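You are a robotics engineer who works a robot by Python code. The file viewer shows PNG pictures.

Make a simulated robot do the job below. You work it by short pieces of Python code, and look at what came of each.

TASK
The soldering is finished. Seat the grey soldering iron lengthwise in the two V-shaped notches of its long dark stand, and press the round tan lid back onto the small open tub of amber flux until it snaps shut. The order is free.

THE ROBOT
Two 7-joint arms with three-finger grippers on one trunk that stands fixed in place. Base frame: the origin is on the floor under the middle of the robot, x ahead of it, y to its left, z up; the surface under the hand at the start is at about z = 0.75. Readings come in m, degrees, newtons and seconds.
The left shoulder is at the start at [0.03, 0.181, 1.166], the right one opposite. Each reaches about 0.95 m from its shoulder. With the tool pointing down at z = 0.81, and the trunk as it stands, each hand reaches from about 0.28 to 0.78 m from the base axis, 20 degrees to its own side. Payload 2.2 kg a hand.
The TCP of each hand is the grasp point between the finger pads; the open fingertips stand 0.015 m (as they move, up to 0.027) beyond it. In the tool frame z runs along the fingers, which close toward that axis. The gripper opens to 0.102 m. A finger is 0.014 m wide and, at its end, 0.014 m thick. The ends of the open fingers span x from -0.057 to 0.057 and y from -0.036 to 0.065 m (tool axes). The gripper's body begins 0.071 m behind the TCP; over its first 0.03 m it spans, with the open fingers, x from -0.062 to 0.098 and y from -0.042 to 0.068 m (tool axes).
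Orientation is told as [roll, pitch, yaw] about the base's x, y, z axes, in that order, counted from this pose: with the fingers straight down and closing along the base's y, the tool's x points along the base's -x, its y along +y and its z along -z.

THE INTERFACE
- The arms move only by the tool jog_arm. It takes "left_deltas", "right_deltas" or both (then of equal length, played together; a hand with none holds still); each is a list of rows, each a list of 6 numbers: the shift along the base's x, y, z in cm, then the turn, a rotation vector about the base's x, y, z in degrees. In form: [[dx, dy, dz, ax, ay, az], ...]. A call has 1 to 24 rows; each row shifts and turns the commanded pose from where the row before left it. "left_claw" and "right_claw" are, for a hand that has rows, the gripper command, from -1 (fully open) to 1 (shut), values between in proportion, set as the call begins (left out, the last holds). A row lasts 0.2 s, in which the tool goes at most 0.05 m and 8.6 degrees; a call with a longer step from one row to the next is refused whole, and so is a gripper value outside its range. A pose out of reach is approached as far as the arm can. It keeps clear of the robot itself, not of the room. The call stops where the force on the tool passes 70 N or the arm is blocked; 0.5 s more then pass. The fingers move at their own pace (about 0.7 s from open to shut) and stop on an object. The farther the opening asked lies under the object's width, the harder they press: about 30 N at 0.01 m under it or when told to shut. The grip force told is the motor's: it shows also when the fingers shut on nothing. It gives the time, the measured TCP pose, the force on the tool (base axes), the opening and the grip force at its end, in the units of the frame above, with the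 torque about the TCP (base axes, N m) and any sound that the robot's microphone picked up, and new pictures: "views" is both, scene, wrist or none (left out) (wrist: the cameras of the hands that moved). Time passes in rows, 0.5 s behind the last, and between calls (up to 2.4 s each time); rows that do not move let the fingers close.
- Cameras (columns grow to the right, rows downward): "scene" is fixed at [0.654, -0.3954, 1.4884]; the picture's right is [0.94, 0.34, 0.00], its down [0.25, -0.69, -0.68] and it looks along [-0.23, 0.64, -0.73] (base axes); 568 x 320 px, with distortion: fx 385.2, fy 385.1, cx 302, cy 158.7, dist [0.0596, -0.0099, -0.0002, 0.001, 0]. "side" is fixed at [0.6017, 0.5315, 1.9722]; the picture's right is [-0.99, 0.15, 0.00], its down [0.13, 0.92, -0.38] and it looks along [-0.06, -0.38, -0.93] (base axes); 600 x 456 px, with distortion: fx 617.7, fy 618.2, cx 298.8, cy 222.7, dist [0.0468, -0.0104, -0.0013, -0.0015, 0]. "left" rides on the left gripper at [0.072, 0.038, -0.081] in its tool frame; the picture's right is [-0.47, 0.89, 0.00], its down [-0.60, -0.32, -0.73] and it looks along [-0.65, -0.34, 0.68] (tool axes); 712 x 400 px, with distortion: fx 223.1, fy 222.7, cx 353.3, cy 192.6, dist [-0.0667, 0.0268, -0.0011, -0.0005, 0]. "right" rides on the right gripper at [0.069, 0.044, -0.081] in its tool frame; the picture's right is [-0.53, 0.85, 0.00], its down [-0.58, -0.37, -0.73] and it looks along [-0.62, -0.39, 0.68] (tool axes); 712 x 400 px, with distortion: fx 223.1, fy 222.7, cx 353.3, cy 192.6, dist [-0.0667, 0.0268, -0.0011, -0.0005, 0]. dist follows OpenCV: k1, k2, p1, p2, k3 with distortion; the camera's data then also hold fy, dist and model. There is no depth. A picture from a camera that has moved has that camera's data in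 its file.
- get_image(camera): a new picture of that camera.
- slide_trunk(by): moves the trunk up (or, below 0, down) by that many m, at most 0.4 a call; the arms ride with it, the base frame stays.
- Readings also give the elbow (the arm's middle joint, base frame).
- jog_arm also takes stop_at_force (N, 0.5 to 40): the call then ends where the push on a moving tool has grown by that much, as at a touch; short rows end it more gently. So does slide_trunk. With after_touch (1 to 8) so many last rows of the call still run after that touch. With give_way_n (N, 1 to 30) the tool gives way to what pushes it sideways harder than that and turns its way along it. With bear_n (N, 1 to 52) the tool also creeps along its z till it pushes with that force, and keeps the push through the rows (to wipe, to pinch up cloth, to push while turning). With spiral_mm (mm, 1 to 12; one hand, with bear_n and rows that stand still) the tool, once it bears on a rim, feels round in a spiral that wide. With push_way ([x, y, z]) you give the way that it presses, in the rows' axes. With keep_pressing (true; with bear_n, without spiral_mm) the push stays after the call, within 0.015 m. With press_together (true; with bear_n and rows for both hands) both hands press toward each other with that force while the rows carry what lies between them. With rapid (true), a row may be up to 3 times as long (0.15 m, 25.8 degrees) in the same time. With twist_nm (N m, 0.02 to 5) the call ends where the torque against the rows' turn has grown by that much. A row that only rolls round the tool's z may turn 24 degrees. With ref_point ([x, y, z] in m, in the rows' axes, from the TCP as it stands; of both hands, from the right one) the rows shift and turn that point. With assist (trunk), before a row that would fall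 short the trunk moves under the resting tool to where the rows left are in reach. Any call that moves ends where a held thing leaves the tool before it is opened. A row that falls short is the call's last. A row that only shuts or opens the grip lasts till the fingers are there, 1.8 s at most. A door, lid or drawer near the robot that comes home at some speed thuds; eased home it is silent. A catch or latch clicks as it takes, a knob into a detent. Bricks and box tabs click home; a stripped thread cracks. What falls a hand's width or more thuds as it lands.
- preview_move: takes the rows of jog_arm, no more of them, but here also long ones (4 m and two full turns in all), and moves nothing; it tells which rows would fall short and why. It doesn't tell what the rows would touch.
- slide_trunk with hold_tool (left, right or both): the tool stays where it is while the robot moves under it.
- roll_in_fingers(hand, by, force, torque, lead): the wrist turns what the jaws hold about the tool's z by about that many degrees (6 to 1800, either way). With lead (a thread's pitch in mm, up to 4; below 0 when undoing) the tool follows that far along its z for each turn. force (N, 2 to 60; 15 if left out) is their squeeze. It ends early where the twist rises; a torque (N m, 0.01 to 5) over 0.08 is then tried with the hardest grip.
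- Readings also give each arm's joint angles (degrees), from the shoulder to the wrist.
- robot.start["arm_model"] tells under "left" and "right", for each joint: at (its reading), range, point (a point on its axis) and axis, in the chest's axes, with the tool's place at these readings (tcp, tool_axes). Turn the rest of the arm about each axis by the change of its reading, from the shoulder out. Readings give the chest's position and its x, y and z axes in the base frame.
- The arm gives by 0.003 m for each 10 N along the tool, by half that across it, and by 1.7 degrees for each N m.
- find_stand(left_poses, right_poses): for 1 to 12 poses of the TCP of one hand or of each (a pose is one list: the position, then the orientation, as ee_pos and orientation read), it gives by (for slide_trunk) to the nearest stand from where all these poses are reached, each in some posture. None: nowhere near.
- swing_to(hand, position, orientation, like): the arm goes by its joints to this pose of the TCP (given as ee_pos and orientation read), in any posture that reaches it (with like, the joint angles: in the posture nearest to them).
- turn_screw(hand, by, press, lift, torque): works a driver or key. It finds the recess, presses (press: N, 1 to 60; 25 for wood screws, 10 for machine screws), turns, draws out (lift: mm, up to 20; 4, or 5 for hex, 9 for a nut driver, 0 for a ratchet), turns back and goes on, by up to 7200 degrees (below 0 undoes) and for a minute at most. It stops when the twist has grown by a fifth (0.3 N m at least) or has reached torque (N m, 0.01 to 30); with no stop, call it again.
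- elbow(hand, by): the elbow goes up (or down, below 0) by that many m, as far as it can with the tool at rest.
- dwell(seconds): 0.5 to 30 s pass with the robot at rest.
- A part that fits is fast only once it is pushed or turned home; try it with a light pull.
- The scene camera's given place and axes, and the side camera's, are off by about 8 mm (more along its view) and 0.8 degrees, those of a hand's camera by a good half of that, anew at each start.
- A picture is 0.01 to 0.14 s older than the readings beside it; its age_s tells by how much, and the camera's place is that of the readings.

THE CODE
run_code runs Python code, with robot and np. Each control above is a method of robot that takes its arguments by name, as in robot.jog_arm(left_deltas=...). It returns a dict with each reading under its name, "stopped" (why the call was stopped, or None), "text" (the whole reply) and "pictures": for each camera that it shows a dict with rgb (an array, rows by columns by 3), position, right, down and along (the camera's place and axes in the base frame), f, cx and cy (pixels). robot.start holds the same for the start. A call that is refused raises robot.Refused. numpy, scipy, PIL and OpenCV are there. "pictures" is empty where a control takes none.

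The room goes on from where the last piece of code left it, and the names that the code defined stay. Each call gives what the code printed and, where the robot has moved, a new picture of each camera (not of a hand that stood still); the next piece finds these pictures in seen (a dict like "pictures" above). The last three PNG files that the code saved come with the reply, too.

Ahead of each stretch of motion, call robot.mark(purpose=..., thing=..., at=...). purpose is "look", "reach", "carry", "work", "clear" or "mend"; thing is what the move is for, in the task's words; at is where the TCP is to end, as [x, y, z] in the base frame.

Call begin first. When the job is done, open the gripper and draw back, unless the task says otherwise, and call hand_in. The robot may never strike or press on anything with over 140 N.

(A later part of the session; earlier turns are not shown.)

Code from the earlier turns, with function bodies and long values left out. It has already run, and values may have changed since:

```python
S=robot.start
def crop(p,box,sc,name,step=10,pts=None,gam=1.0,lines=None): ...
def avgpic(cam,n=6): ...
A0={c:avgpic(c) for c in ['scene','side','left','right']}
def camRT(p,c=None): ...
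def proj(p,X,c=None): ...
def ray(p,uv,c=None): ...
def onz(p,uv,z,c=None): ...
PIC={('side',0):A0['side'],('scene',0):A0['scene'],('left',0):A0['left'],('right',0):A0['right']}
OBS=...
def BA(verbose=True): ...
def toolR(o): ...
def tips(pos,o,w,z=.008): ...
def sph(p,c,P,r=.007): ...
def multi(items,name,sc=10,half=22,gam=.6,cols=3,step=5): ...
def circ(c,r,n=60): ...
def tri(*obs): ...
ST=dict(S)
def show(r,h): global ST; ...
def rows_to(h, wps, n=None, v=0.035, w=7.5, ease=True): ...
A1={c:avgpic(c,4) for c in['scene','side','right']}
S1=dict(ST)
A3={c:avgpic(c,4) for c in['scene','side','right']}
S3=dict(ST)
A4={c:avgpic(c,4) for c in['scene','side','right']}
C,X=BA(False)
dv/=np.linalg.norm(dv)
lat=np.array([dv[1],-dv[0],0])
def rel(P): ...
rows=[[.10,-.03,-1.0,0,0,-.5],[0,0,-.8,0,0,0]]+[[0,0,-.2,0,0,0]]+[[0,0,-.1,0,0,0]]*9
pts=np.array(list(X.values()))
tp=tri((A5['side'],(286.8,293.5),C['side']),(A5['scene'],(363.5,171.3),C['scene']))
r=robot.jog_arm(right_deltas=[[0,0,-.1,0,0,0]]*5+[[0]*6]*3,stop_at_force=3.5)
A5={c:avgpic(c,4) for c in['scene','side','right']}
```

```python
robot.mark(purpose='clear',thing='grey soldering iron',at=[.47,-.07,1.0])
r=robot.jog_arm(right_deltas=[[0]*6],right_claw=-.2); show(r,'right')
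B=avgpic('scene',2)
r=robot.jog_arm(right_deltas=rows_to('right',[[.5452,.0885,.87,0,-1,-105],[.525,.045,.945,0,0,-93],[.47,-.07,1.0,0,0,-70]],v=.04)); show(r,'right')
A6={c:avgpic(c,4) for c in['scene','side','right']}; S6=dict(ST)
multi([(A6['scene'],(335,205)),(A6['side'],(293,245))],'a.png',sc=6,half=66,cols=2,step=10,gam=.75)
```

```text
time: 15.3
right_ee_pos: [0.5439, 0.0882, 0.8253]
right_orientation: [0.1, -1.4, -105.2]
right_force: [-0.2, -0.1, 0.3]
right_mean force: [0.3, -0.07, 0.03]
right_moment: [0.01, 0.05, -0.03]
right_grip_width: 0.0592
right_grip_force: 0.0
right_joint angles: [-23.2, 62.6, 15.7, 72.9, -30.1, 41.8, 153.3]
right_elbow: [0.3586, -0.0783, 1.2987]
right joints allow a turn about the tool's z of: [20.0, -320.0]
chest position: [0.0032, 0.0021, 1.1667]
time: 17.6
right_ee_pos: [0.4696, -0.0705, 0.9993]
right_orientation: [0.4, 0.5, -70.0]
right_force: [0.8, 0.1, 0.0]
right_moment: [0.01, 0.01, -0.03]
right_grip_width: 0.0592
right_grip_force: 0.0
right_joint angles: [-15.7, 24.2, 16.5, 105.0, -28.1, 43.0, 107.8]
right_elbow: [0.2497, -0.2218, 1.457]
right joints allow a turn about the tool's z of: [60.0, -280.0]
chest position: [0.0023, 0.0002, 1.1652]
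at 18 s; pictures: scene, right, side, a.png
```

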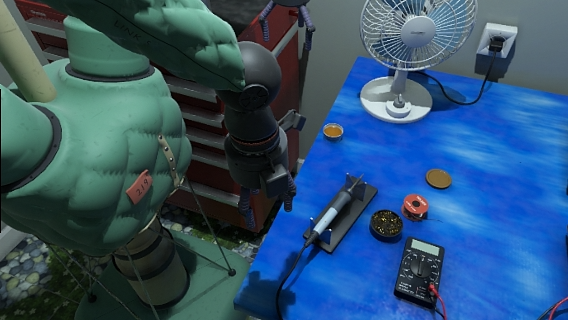

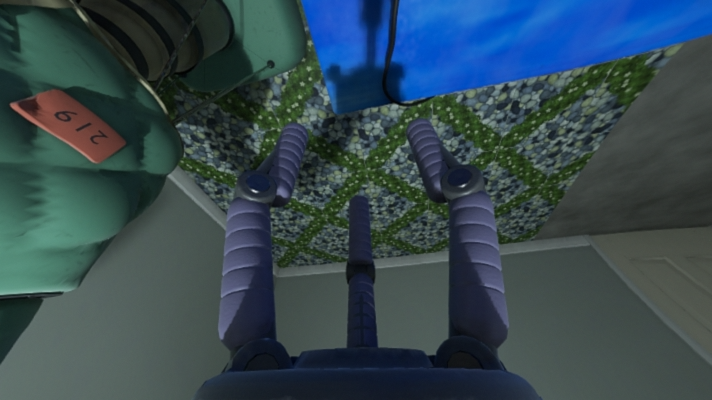

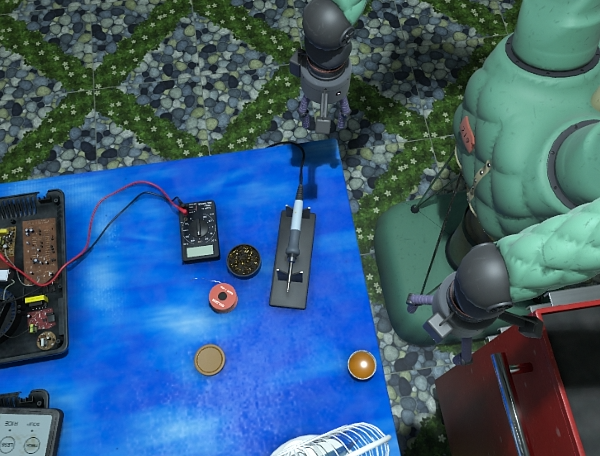

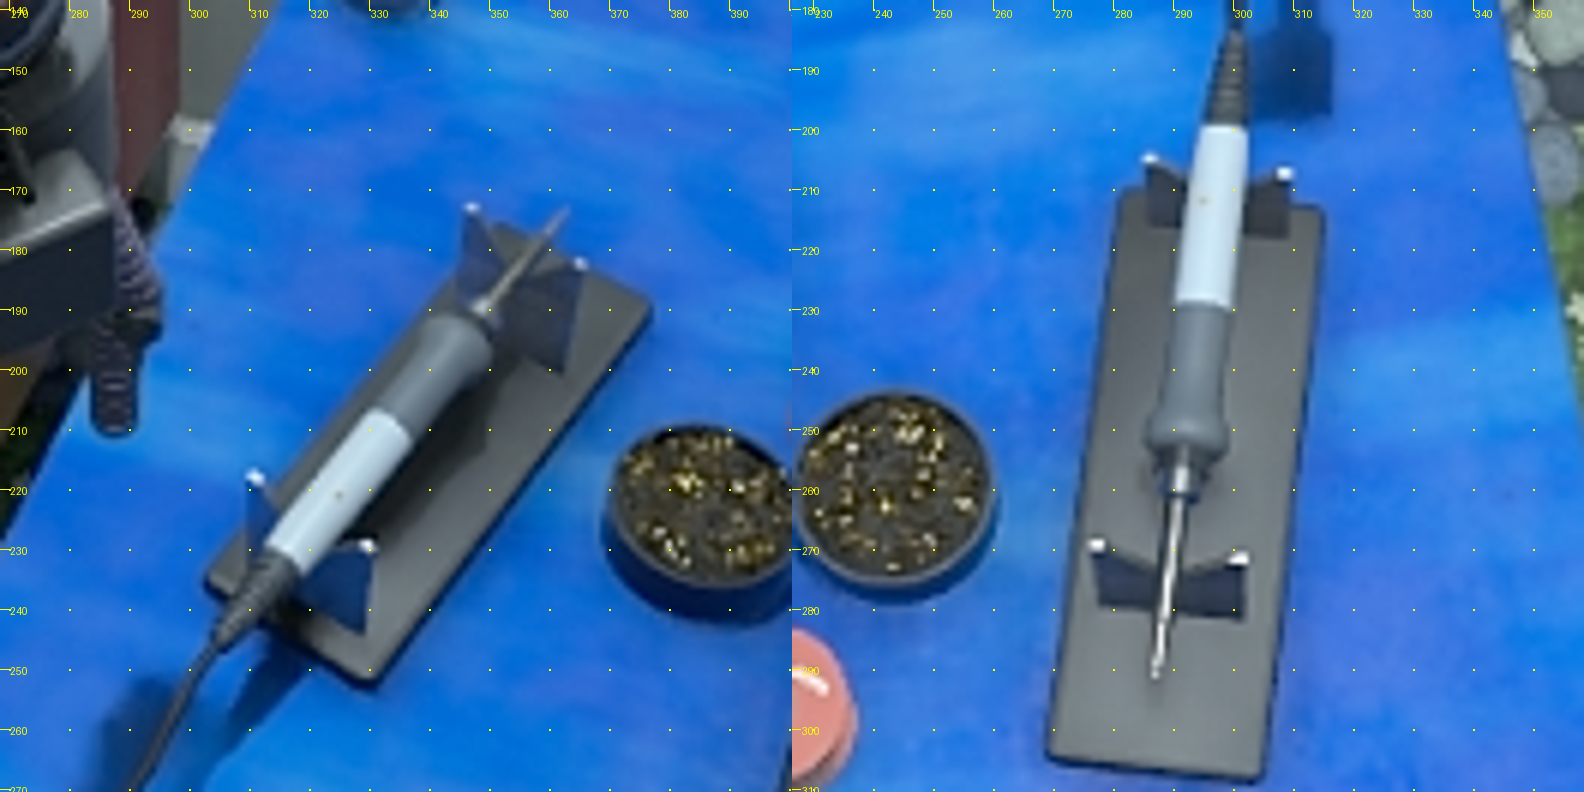

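```python
robot.mark(purpose='reach',thing='round tan lid',at=[.741,.2995,.777])
rows=rows_to('left',[[.49,.312,1.005,0,0,17],[.722,.296,.955,0,0,39]],v=.043)
print(robot.preview_move(left_deltas=rows)['text'])
r=robot.jog_arm(left_deltas=rows,left_claw=-.85); show(r,'left')
if r['stopped'] is None:
    A7={c:avgpic(c,4) for c in['scene','side','left']}; S7=dict(ST)
    r=robot.slide_trunk(by=-.12); show(r,'left')
    A8={c:avgpic(c,4) for c in['scene','side','left']}; S8=dict(ST)
    pts=np.array(list(X.values()))
    crop(A7['left'],(0,0,500,260),3,'a.png',gam=.8,step=20,pts=proj(A7['left'],pts,C['left']))
    crop(A8['left'],(200,0,500,260),5,'b.png',gam=.8,step=10,pts=proj(A8['left'],pts,C['left']),lines=[proj(A8['left'],circ(X['lid'],.03),C['left'])])
```

```text
every row is in reach
time: 20.9
left_ee_pos: [0.7228, 0.2969, 0.9581]
left_orientation: [0.1, 0.1, 39.0]
left_force: [-0.4, 0.8, -0.7]
left_moment: [0.0, -0.03, 0.01]
left_grip_width: 0.092
left_grip_force: 0.0
left_joint angles: [8.1, 65.9, -3.2, 44.7, -21.1, 70.8, 37.5]
left_elbow: [0.3807, 0.2744, 1.272]
left joints allow a turn about the tool's z of: [210.0, -130.0]
chest position: [0.004, 0.0006, 1.164]
time: 23.1
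left_ee_pos: [0.7221, 0.2949, 0.8405]
left_orientation: [0.0, 0.0, 39.0]
left_force: [0.2, -0.2, 0.0]
left_moment: [-0.01, 0.04, 0.02]
left_grip_width: 0.092
left_grip_force: 0.1
left_joint angles: [8.0, 67.9, -8.2, 48.0, -21.1, 70.6, 37.7]
left_elbow: [0.38, 0.2748, 1.152]
chest position: [0.0044, 0.0013, 1.0452]
at 23 s; pictures: scene, right, left, side, a.png, b.png
```

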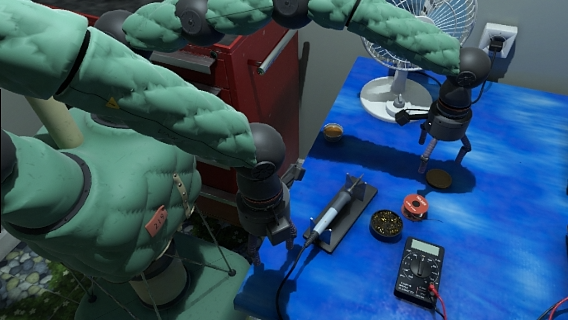

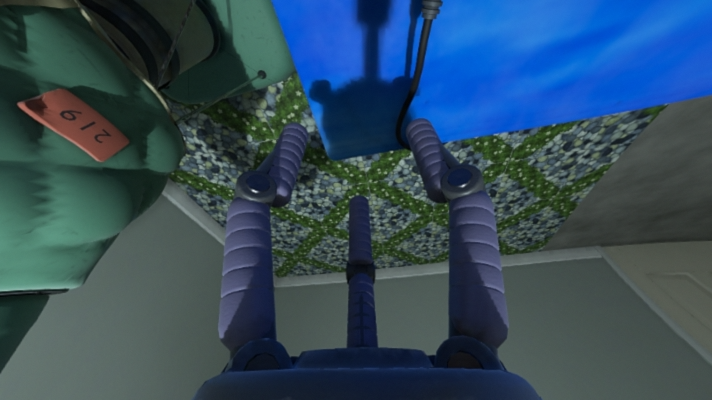

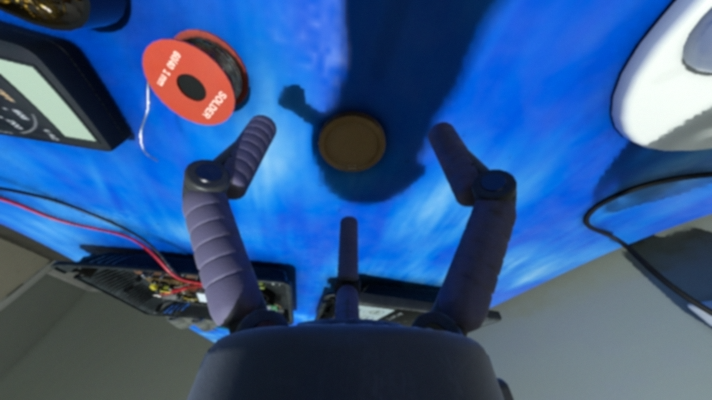

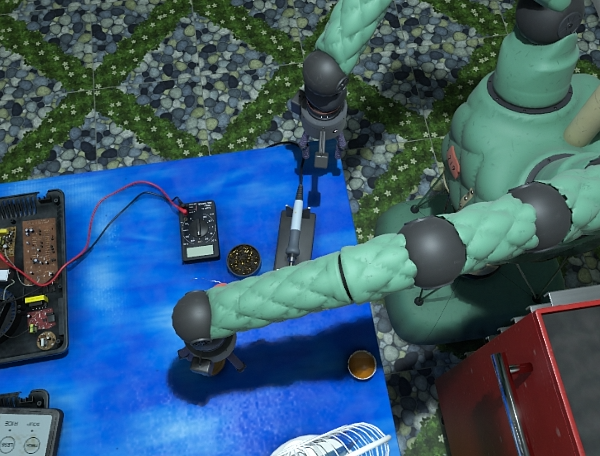

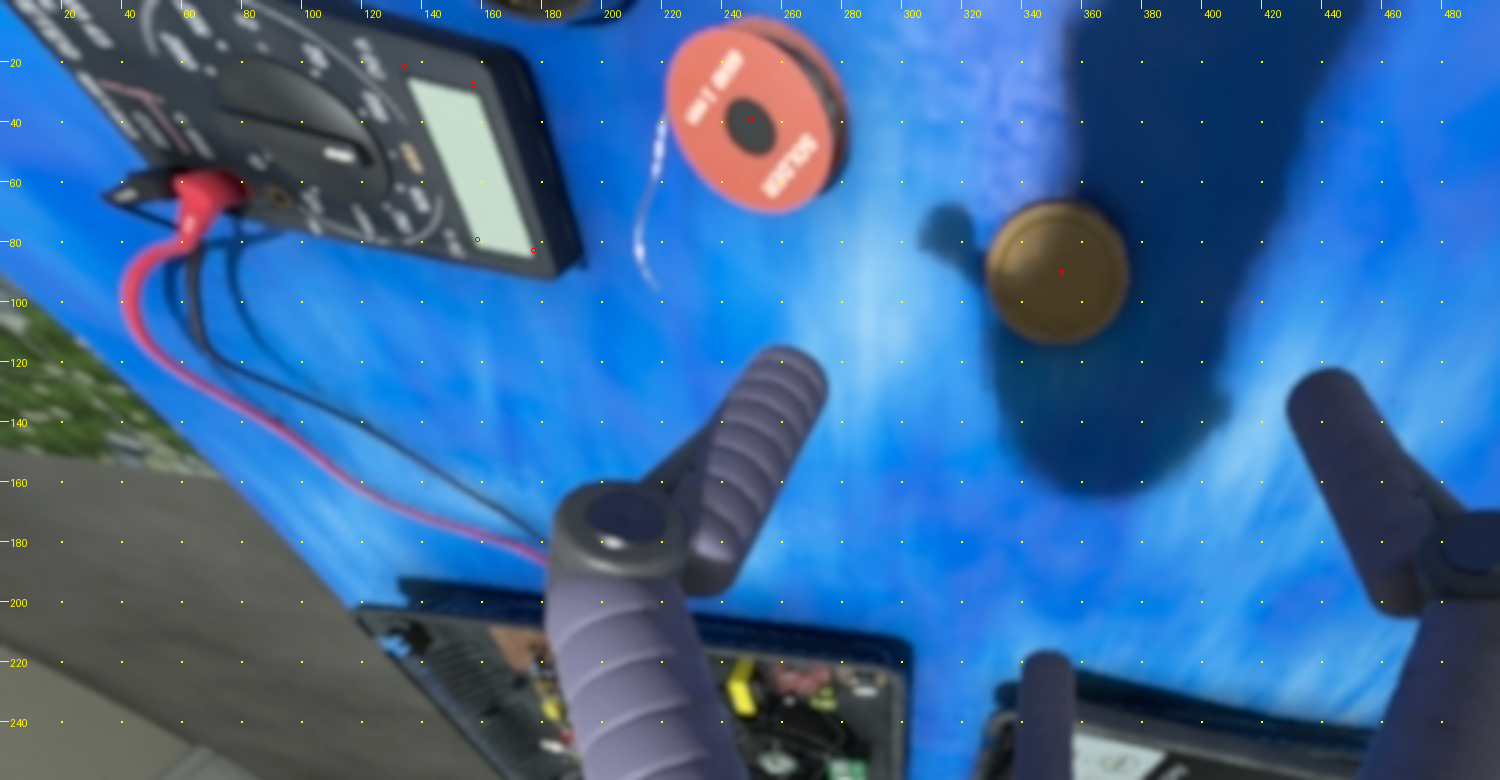

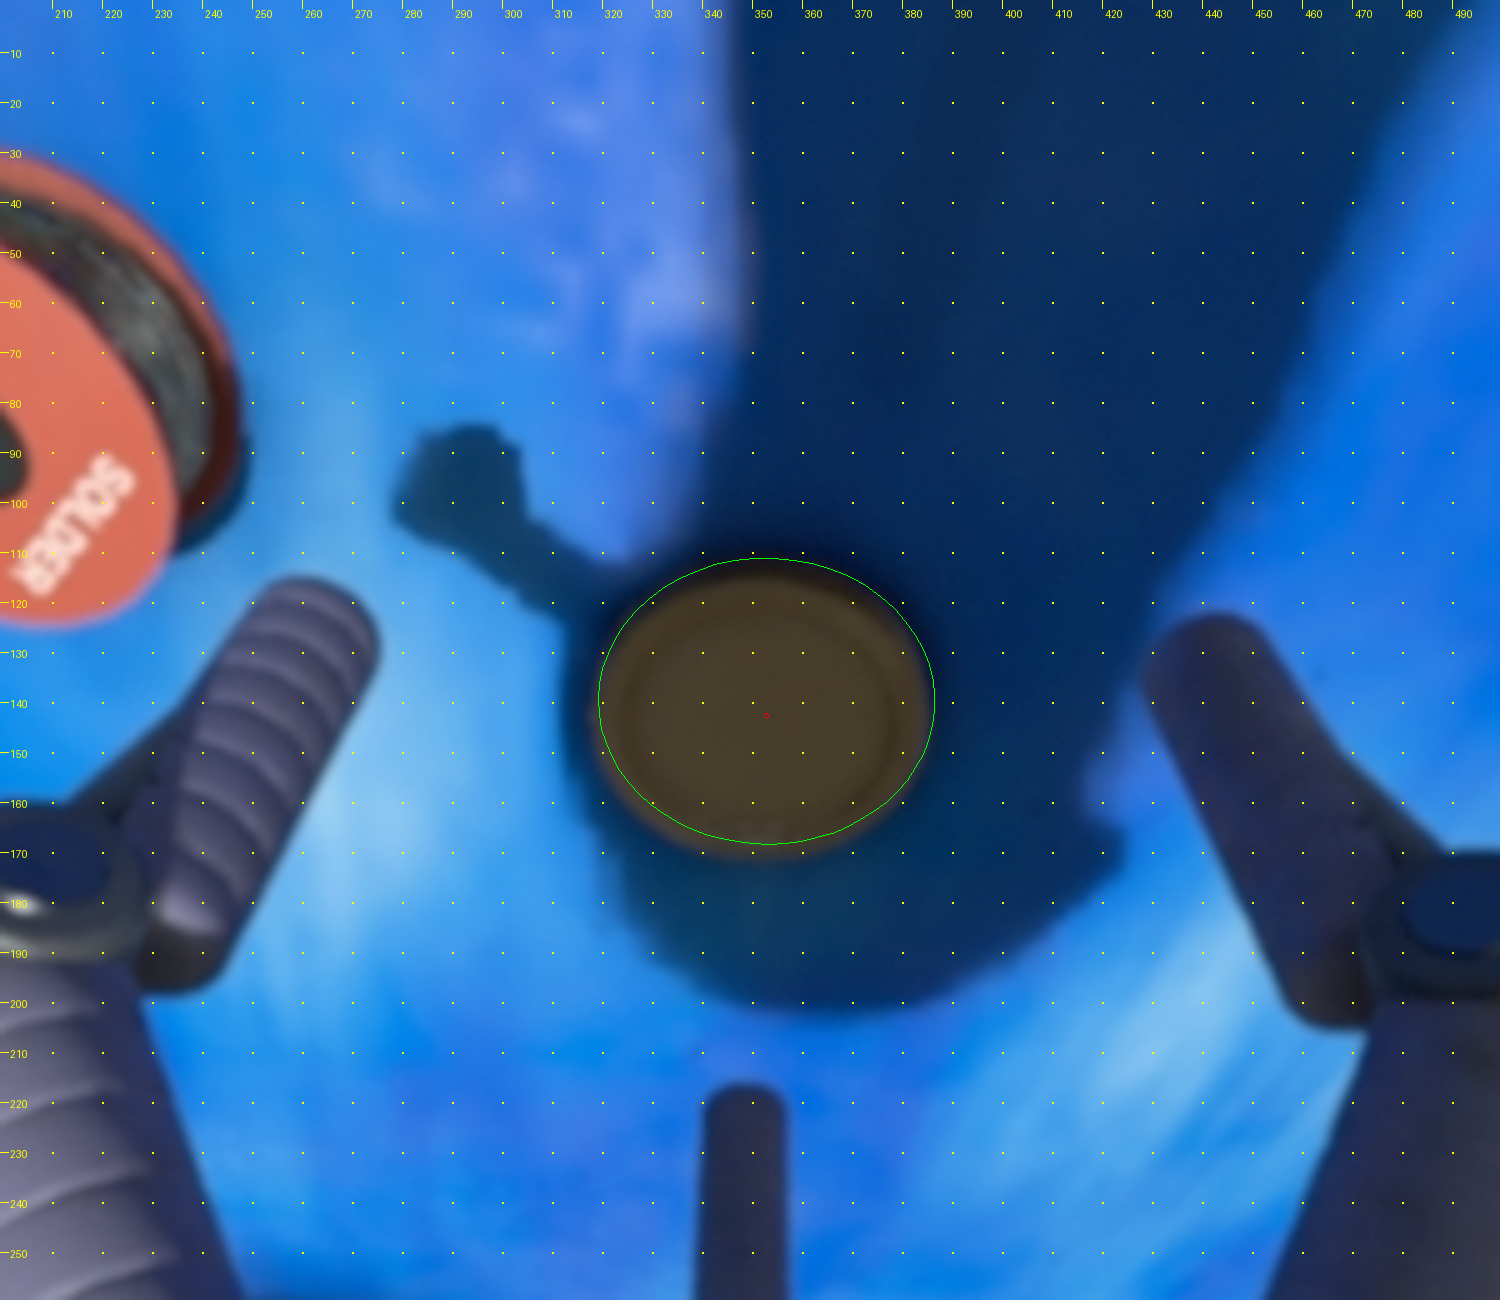

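```python
PIC[('left',7)]=A7['left']; OBS[('left',7)]=dict(lid=(352,91.3),spool=(249.6,41.5),l2=(135.3,25.2),l3=(159,31),l4=(177.3,85.3),l1=(158.8,81.5))
PIC[('left',8)]=A8['left']; OBS[('left',8)]=dict(lid=(351.2,145.8),spool=(191.3,87.8))
C,X=BA(False)
for c in C: print(c,(C[c][:3]*1000).round(1),np.degrees(C[c][3:]).round(2))
for n in['n1b','n2b','lid','tub','spool','l3']: print(n,X[n].round(4))
def toolray(A,Sx,h,uv):
    t,d=ray(A[h],[uv],C[h]); R=toolR(Sx[h+'_orientation']); return R.T@(t-Sx[h+'_ee_pos']),R.T@d[0]
e=np.array([np.cos(np.radians(210)),np.sin(np.radians(210)),0])
for A,Sx,h,uv in[(A0,S,'right',(359.5,225)),(A1,S1,'right',(359,201)),(A6,S6,'right',(359,196)),(A3,S3,'right',(358,179)),(A0,S,'left',(348,222.7)),(A8,S8,'left',(348.5,216))]:
    t,d=toolray(A,Sx,h,uv); w=Sx[h+'_grip_width']; s=(w/2+.001-t@e)/(d@e); print(h,w,(t+s*d).round(4))
u=X['lid'][:2]-[.031,.182]; print(np.linalg.norm(u)); u/=np.linalg.norm(u)
for d in(0,.003,.006,.009):
    g=np.r_[X['lid'][:2]-d*u,.776]
    print(d,g.round(4),robot.preview_move(left_deltas=rows_to('left',[[*g[:2],.80,0,0,39],[*g,0,0,39]]))['text'][:120])
T=tips(S8['left_ee_pos'],S8['left_orientation'],.092,z=.011)
multi([(A8['scene'],(445,160),proj(A8['scene'],T,C['scene']),[sph(A8['scene'],C['scene'],P) for P in T]+[proj(A8['scene'],circ(X['lid'],.03),C['scene'])]),(A8['left'],(352,143),None,[proj(A8['left'],circ(X['lid'],.03),C['left']),proj(A8['left'],circ(X['lid']-[0,0,.007],.03),C['left'])])],'a.png',sc=9,half=42,cols=2,step=10)
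```

```text
side [ 1.  -7.7  1.9] [-0.7  -0.28  0.46]
scene [ 3.6 -4.7  5.4] [-0.49 -0.63 -0.71]
left [ 0.6  0.3 -8.5] [0.14 0.03 0.05]
right [-2.7  0.3  0.6] [0.73 0.08 0.01]
n1b [0.5365 0.0342 0.7942]
n2b [0.5736 0.1695 0.8047]
lid [0.7512 0.3007 0.7575]
tub [0.4622 0.3587 0.773 ]
spool [0.7113 0.186  0.7799]
l3 [0.7199 0.0942 0.7761]
right 0.0997 [-0.0449 -0.0239  0.0107]
right 0.0675 [-0.0302 -0.0172  0.0213]
right 0.0592 [-0.027  -0.0145  0.0205]
right 0.0272 [-0.0127 -0.0073  0.0229]
left 0.1 [-0.0442 -0.0255  0.0117]
left 0.092 [-0.0405 -0.0238  0.0161]
0.7299613472313314
0 [0.7512 0.3007 0.776 ] left hand would fall short: row 3 (row 3: the arm is stretched; short by 0.024 m and 0.0 degrees; no clear posture reach
0.003 [0.7483 0.3002 0.776 ] every row is in reach
0.006 [0.7453 0.2997 0.776 ] every row is in reach
0.009 [0.7424 0.2992 0.776 ] every row is in reach
at 23 s; pictures: scene, side, a.png
```

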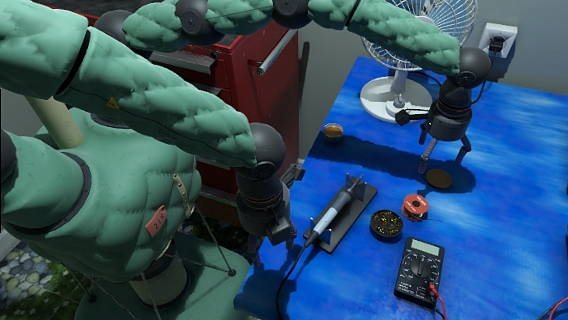

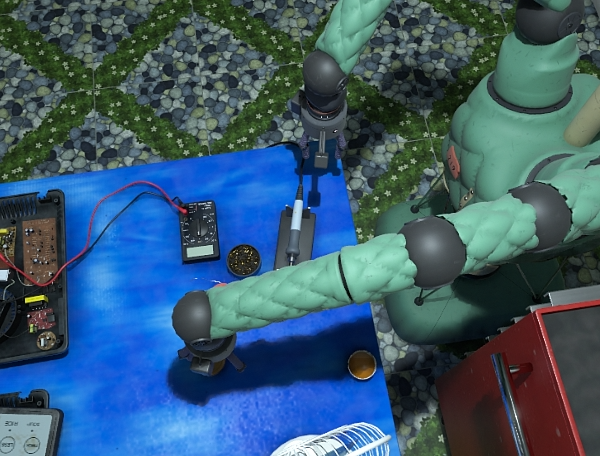

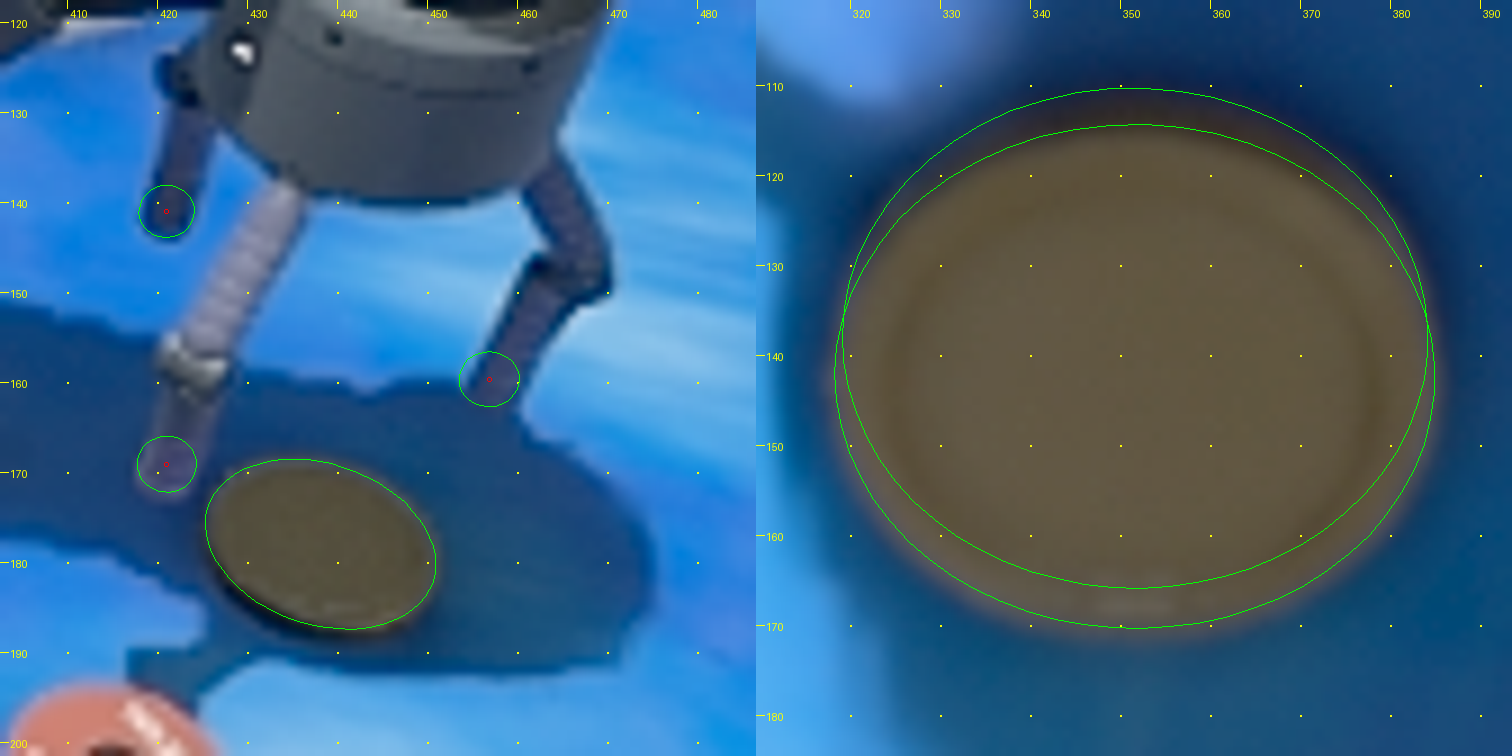

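```python
r=robot.jog_arm(left_deltas=rows_to('left',[[.741,.299,.812,0,0,39],[.745,.2996,.786,0,0,39]],n=5),left_claw=-.69); show(r,'left')
A9={c:avgpic(c,4) for c in['scene','side','left']}; S9=dict(ST)
def tipz(w): return .027-(.0487-np.sqrt(.0487**2-(w/2+.007-.026)**2))
def viewlid(A,Sx,P,name,r=.03):
    w=Sx['left_grip_width']; T=tips(Sx['left_ee_pos'],Sx['left_orientation'],w,z=tipz(w)-.007)
    multi([(A['scene'],proj(A['scene'],P,C['scene'])[0]-[0,6],None,[sph(A['scene'],C['scene'],Q) for Q in T]+[proj(A['scene'],circ(P,r),C['scene'])]),(A['scene'],proj(A['scene'],P,C['scene'])[0]-[0,6])],name+'1.png',sc=12,half=30,cols=2,step=10)
    crop(A['left'],(250,90,460,250),7,name+'2.png',gam=.6,lines=[sph(A['left'],C['left'],Q) for Q in T]+[proj(A['left'],circ(P,r),C['left'])])
viewlid(A9,S9,X['lid'],'a')
```

```text
time: 25.2
left_ee_pos: [0.7444, 0.3002, 0.7843]
left_orientation: [0.0, -0.1, 39.0]
left_force: [0.4, 0.3, 1.0]
left_moment: [0.02, 0.02, 0.01]
left_grip_width: 0.084
left_grip_force: 0.0
left_joint angles: [9.7, 82.0, -10.3, 30.5, -20.4, 75.0, 34.1]
left_elbow: [0.3987, 0.2588, 1.0705]
left joints allow a turn about the tool's z of: [200.0, -140.0]
chest position: [0.0045, 0.0013, 1.0453]
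at 25 s; pictures: scene, left, side, a1.png, a2.png
```

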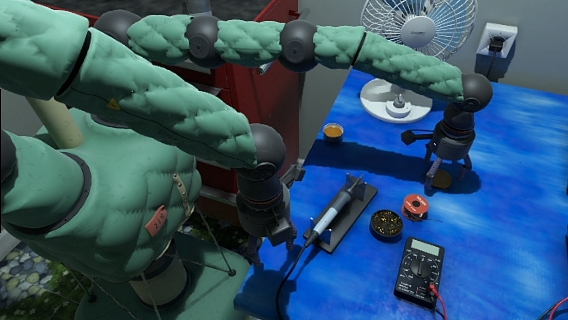

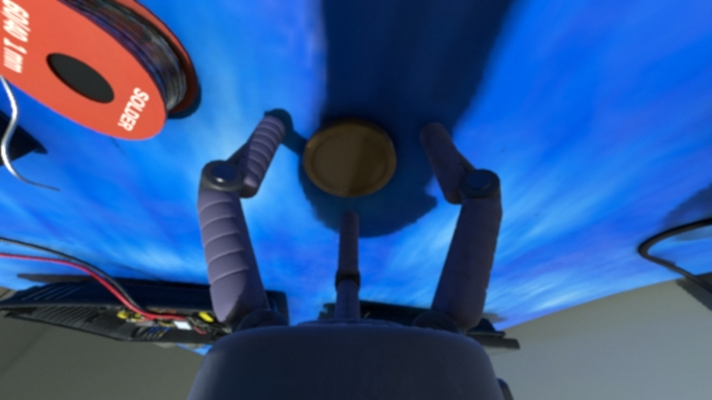

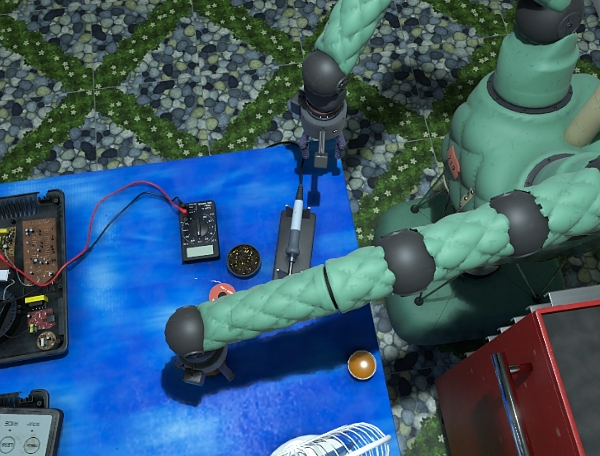

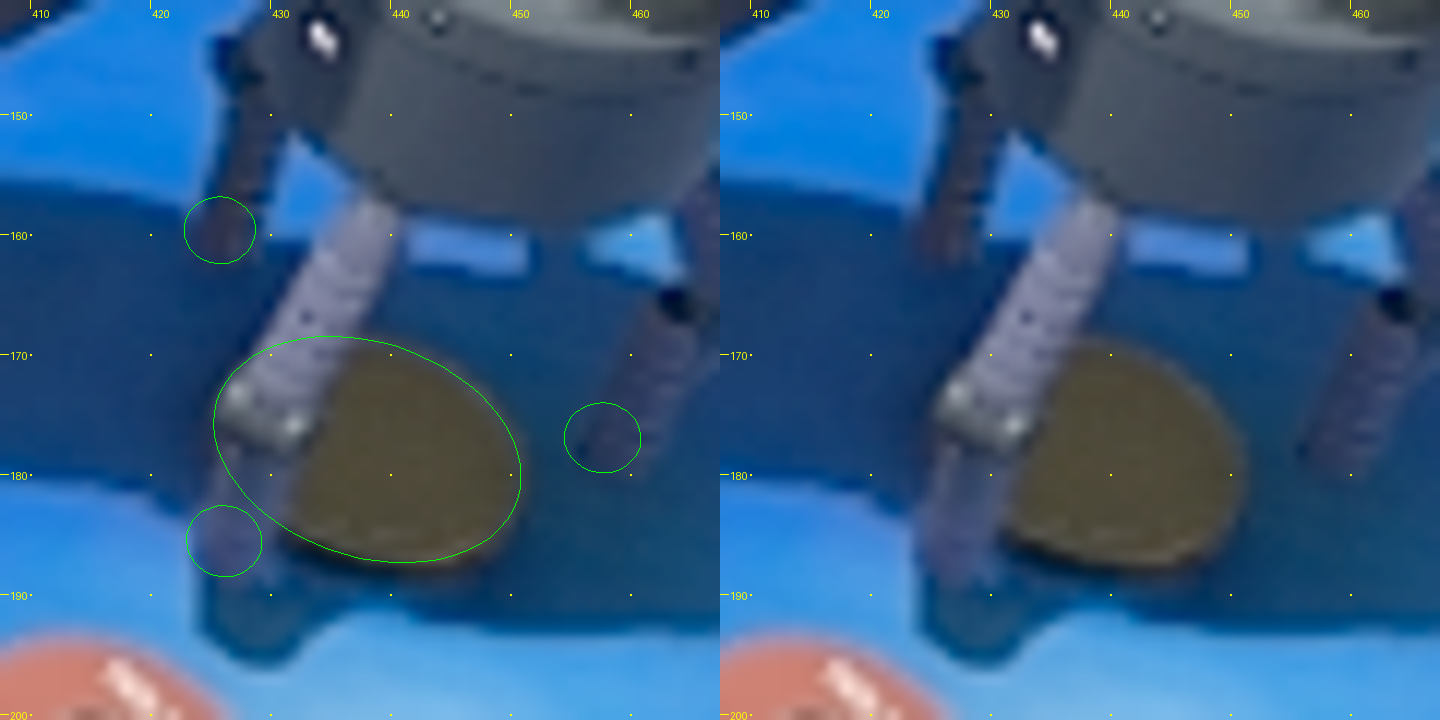

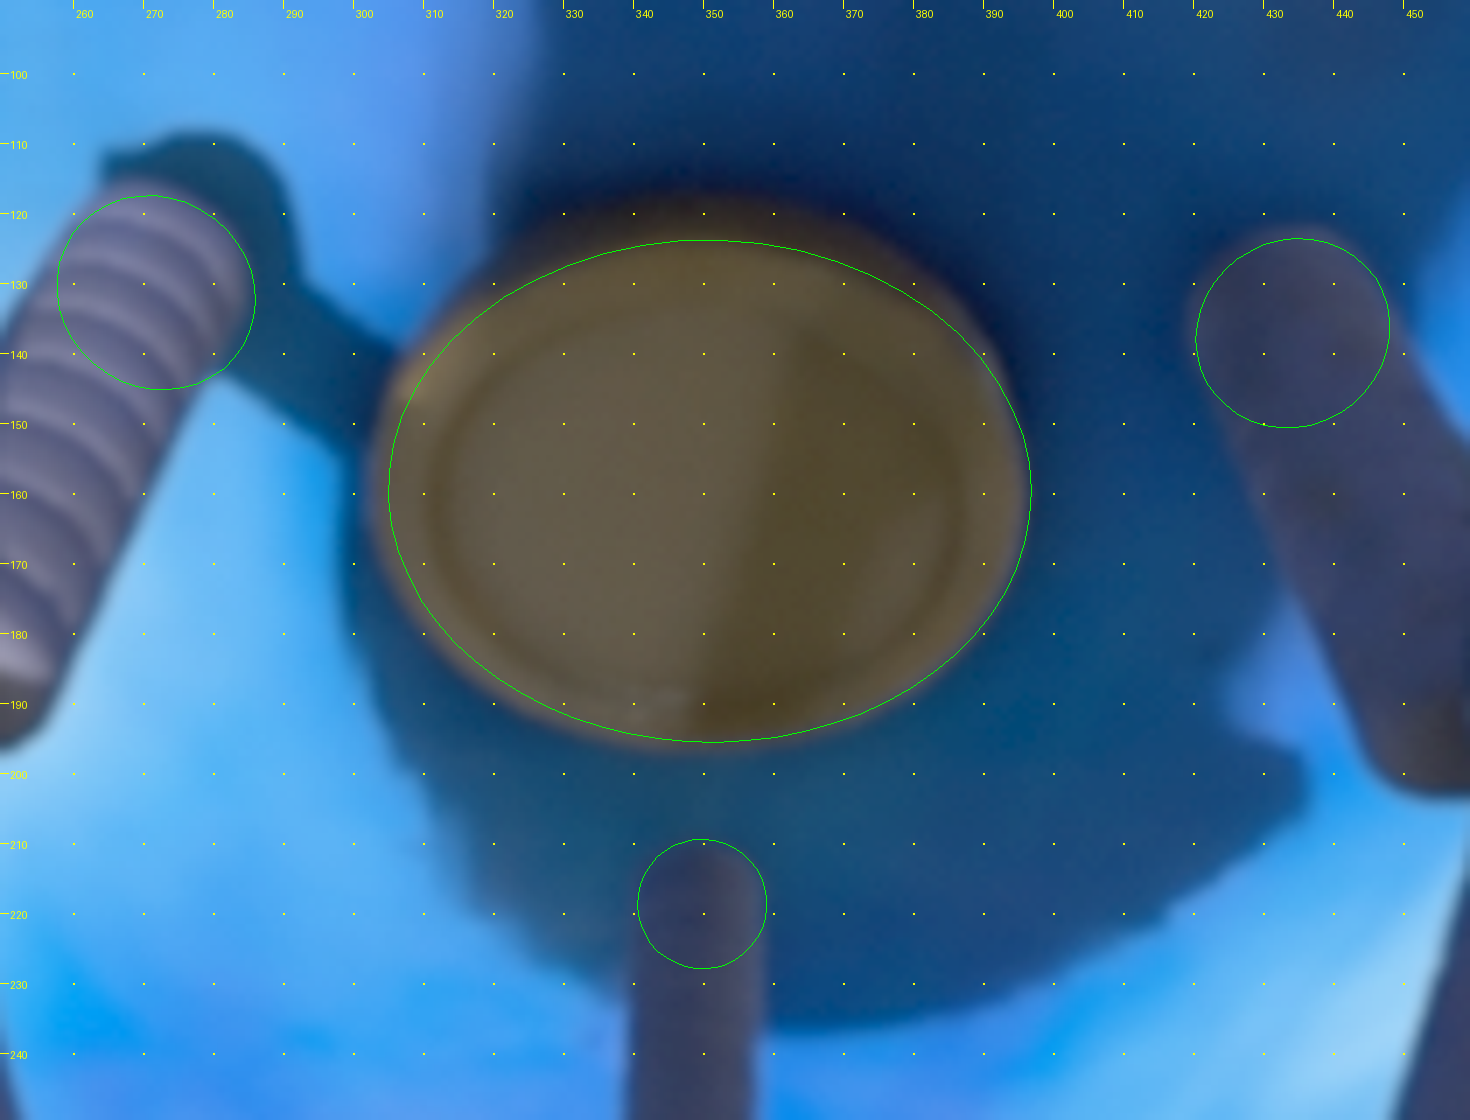

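```python
r=robot.jog_arm(left_deltas=[[.15,-.03,-.8,0,0,0]]+[[0,0,-.15,0,0,0]]*7,stop_at_force=3); show(r,'left')
A10={c:avgpic(c,4) for c in['scene','side','left']}; S10=dict(ST)
viewlid(A10,S10,X['lid'],'a')
```

```text
time: 27.3
left_ee_pos: [0.7453, 0.299, 0.77]
left_orientation: [0.0, -0.1, 39.0]
left_force: [-0.2, -1.1, 0.7]
left_moment: [-0.03, -0.05, -0.04]
left_grip_width: 0.084
left_grip_force: 0.1
left_joint angles: [10.0, 84.9, -10.6, 26.9, -20.4, 75.8, 33.5]
left_elbow: [0.4035, 0.2512, 1.0526]
left joints allow a turn about the tool's z of: [200.0, -140.0]
chest position: [0.0046, 0.0012, 1.0453]
stopped in row 7 (left hand): the force on the tool changed by as much as was asked; the commanded pose now lies on the row's line, as far along as the tool got
at 27 s; pictures: scene, left, side, a1.png, a2.png
```

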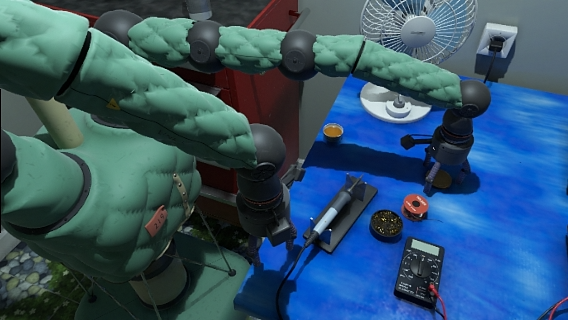

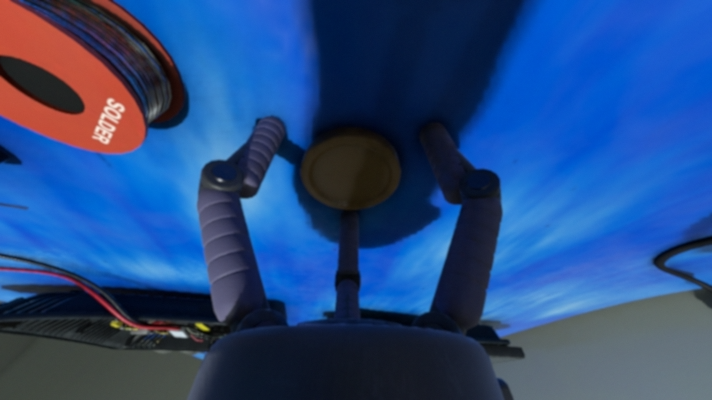

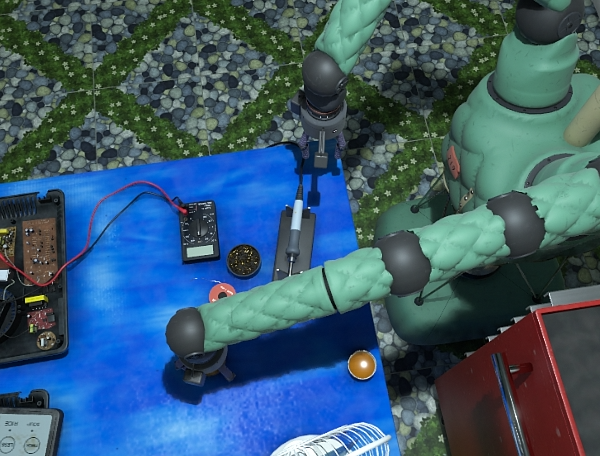

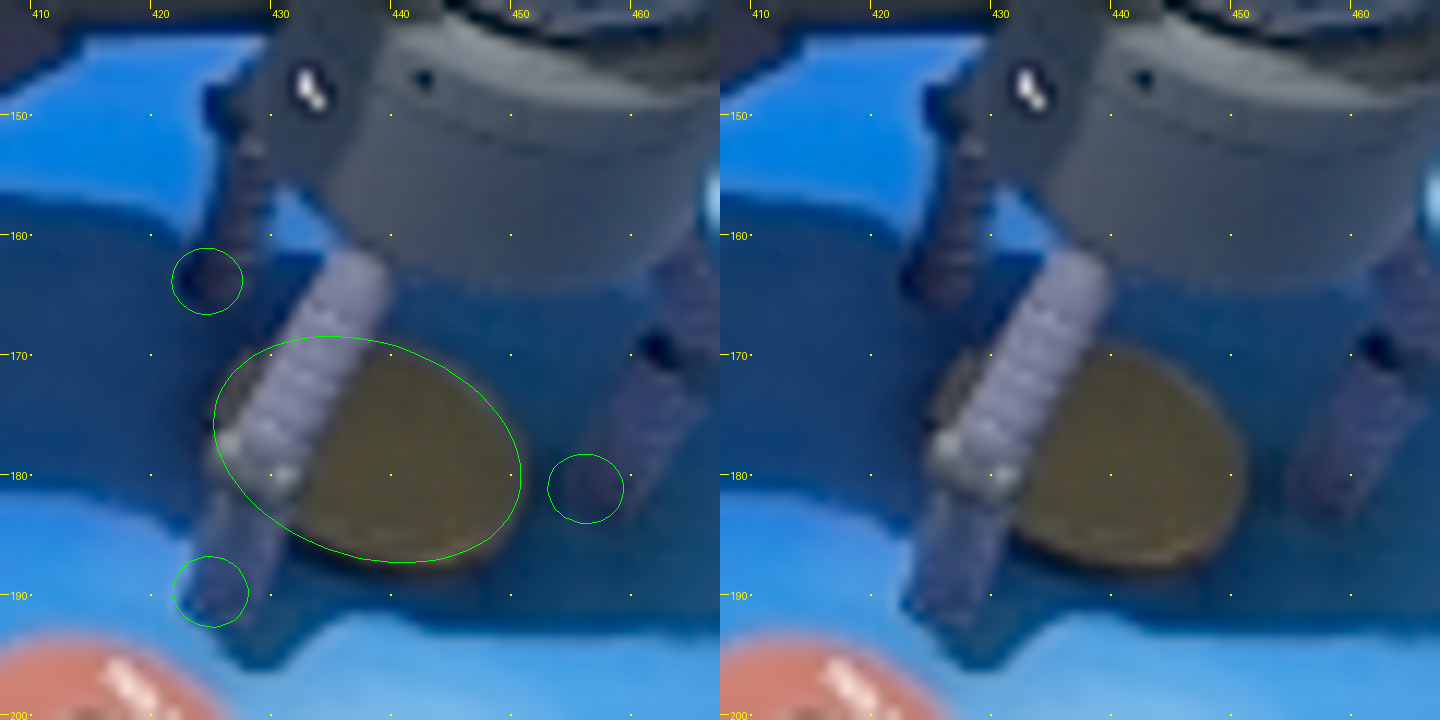

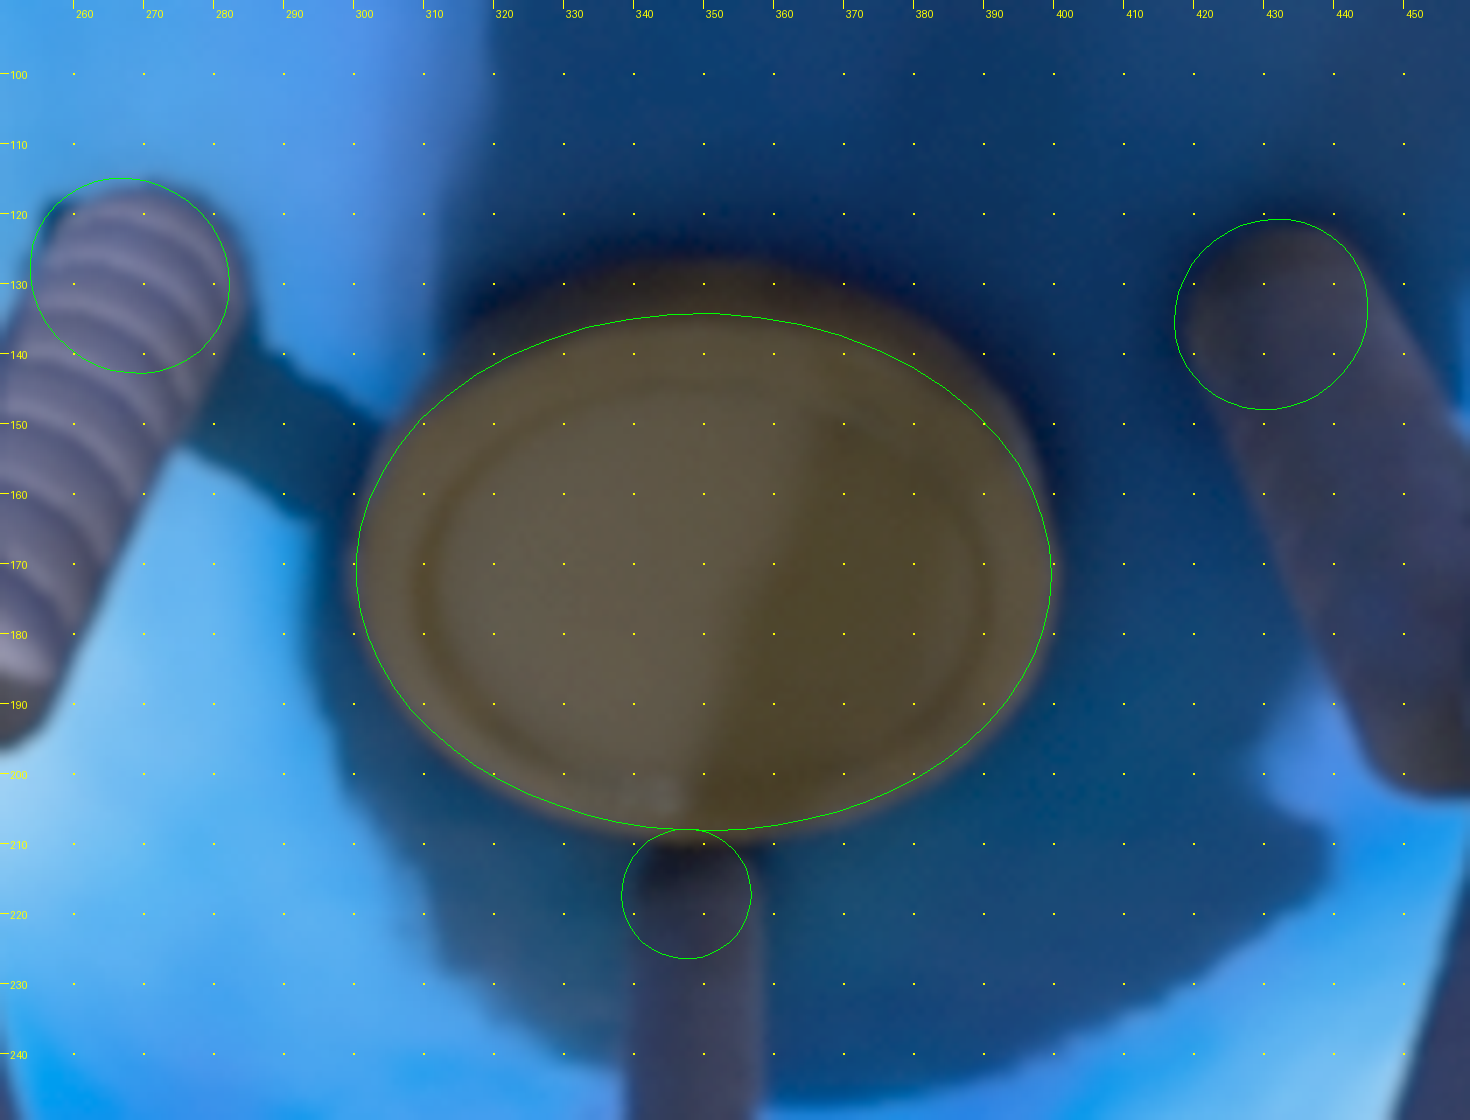

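```python
r=robot.jog_arm(left_deltas=[[0,0,.2,0,0,0],[0,0,.18,0,0,0]]+[[0]*6]*3,left_claw=.1); show(r,'left')
A11={c:avgpic(c,4) for c in['scene','side','left']}; S11=dict(ST)
viewlid(A11,S11,np.r_[ST['left_ee_pos'][:2],.7575],'a')
```

```text
time: 28.3
left_ee_pos: [0.7458, 0.3006, 0.7765]
left_orientation: [0.0, -0.1, 39.0]
left_force: [1.4, 1.0, 1.9]
left_mean force: [0.51, 0.21, 2.61]
left_moment: [0.01, -0.14, 0.04]
left_grip_width: 0.0591
left_grip_force: 30.0
left_joint angles: [9.8, 84.3, -10.5, 27.5, -20.3, 75.9, 33.6]
left_elbow: [0.4015, 0.2539, 1.0571]
left joints allow a turn about the tool's z of: [200.0, -140.0]
chest position: [0.0046, 0.0013, 1.0453]
at 28 s; pictures: scene, left, side, a1.png, a2.png
```

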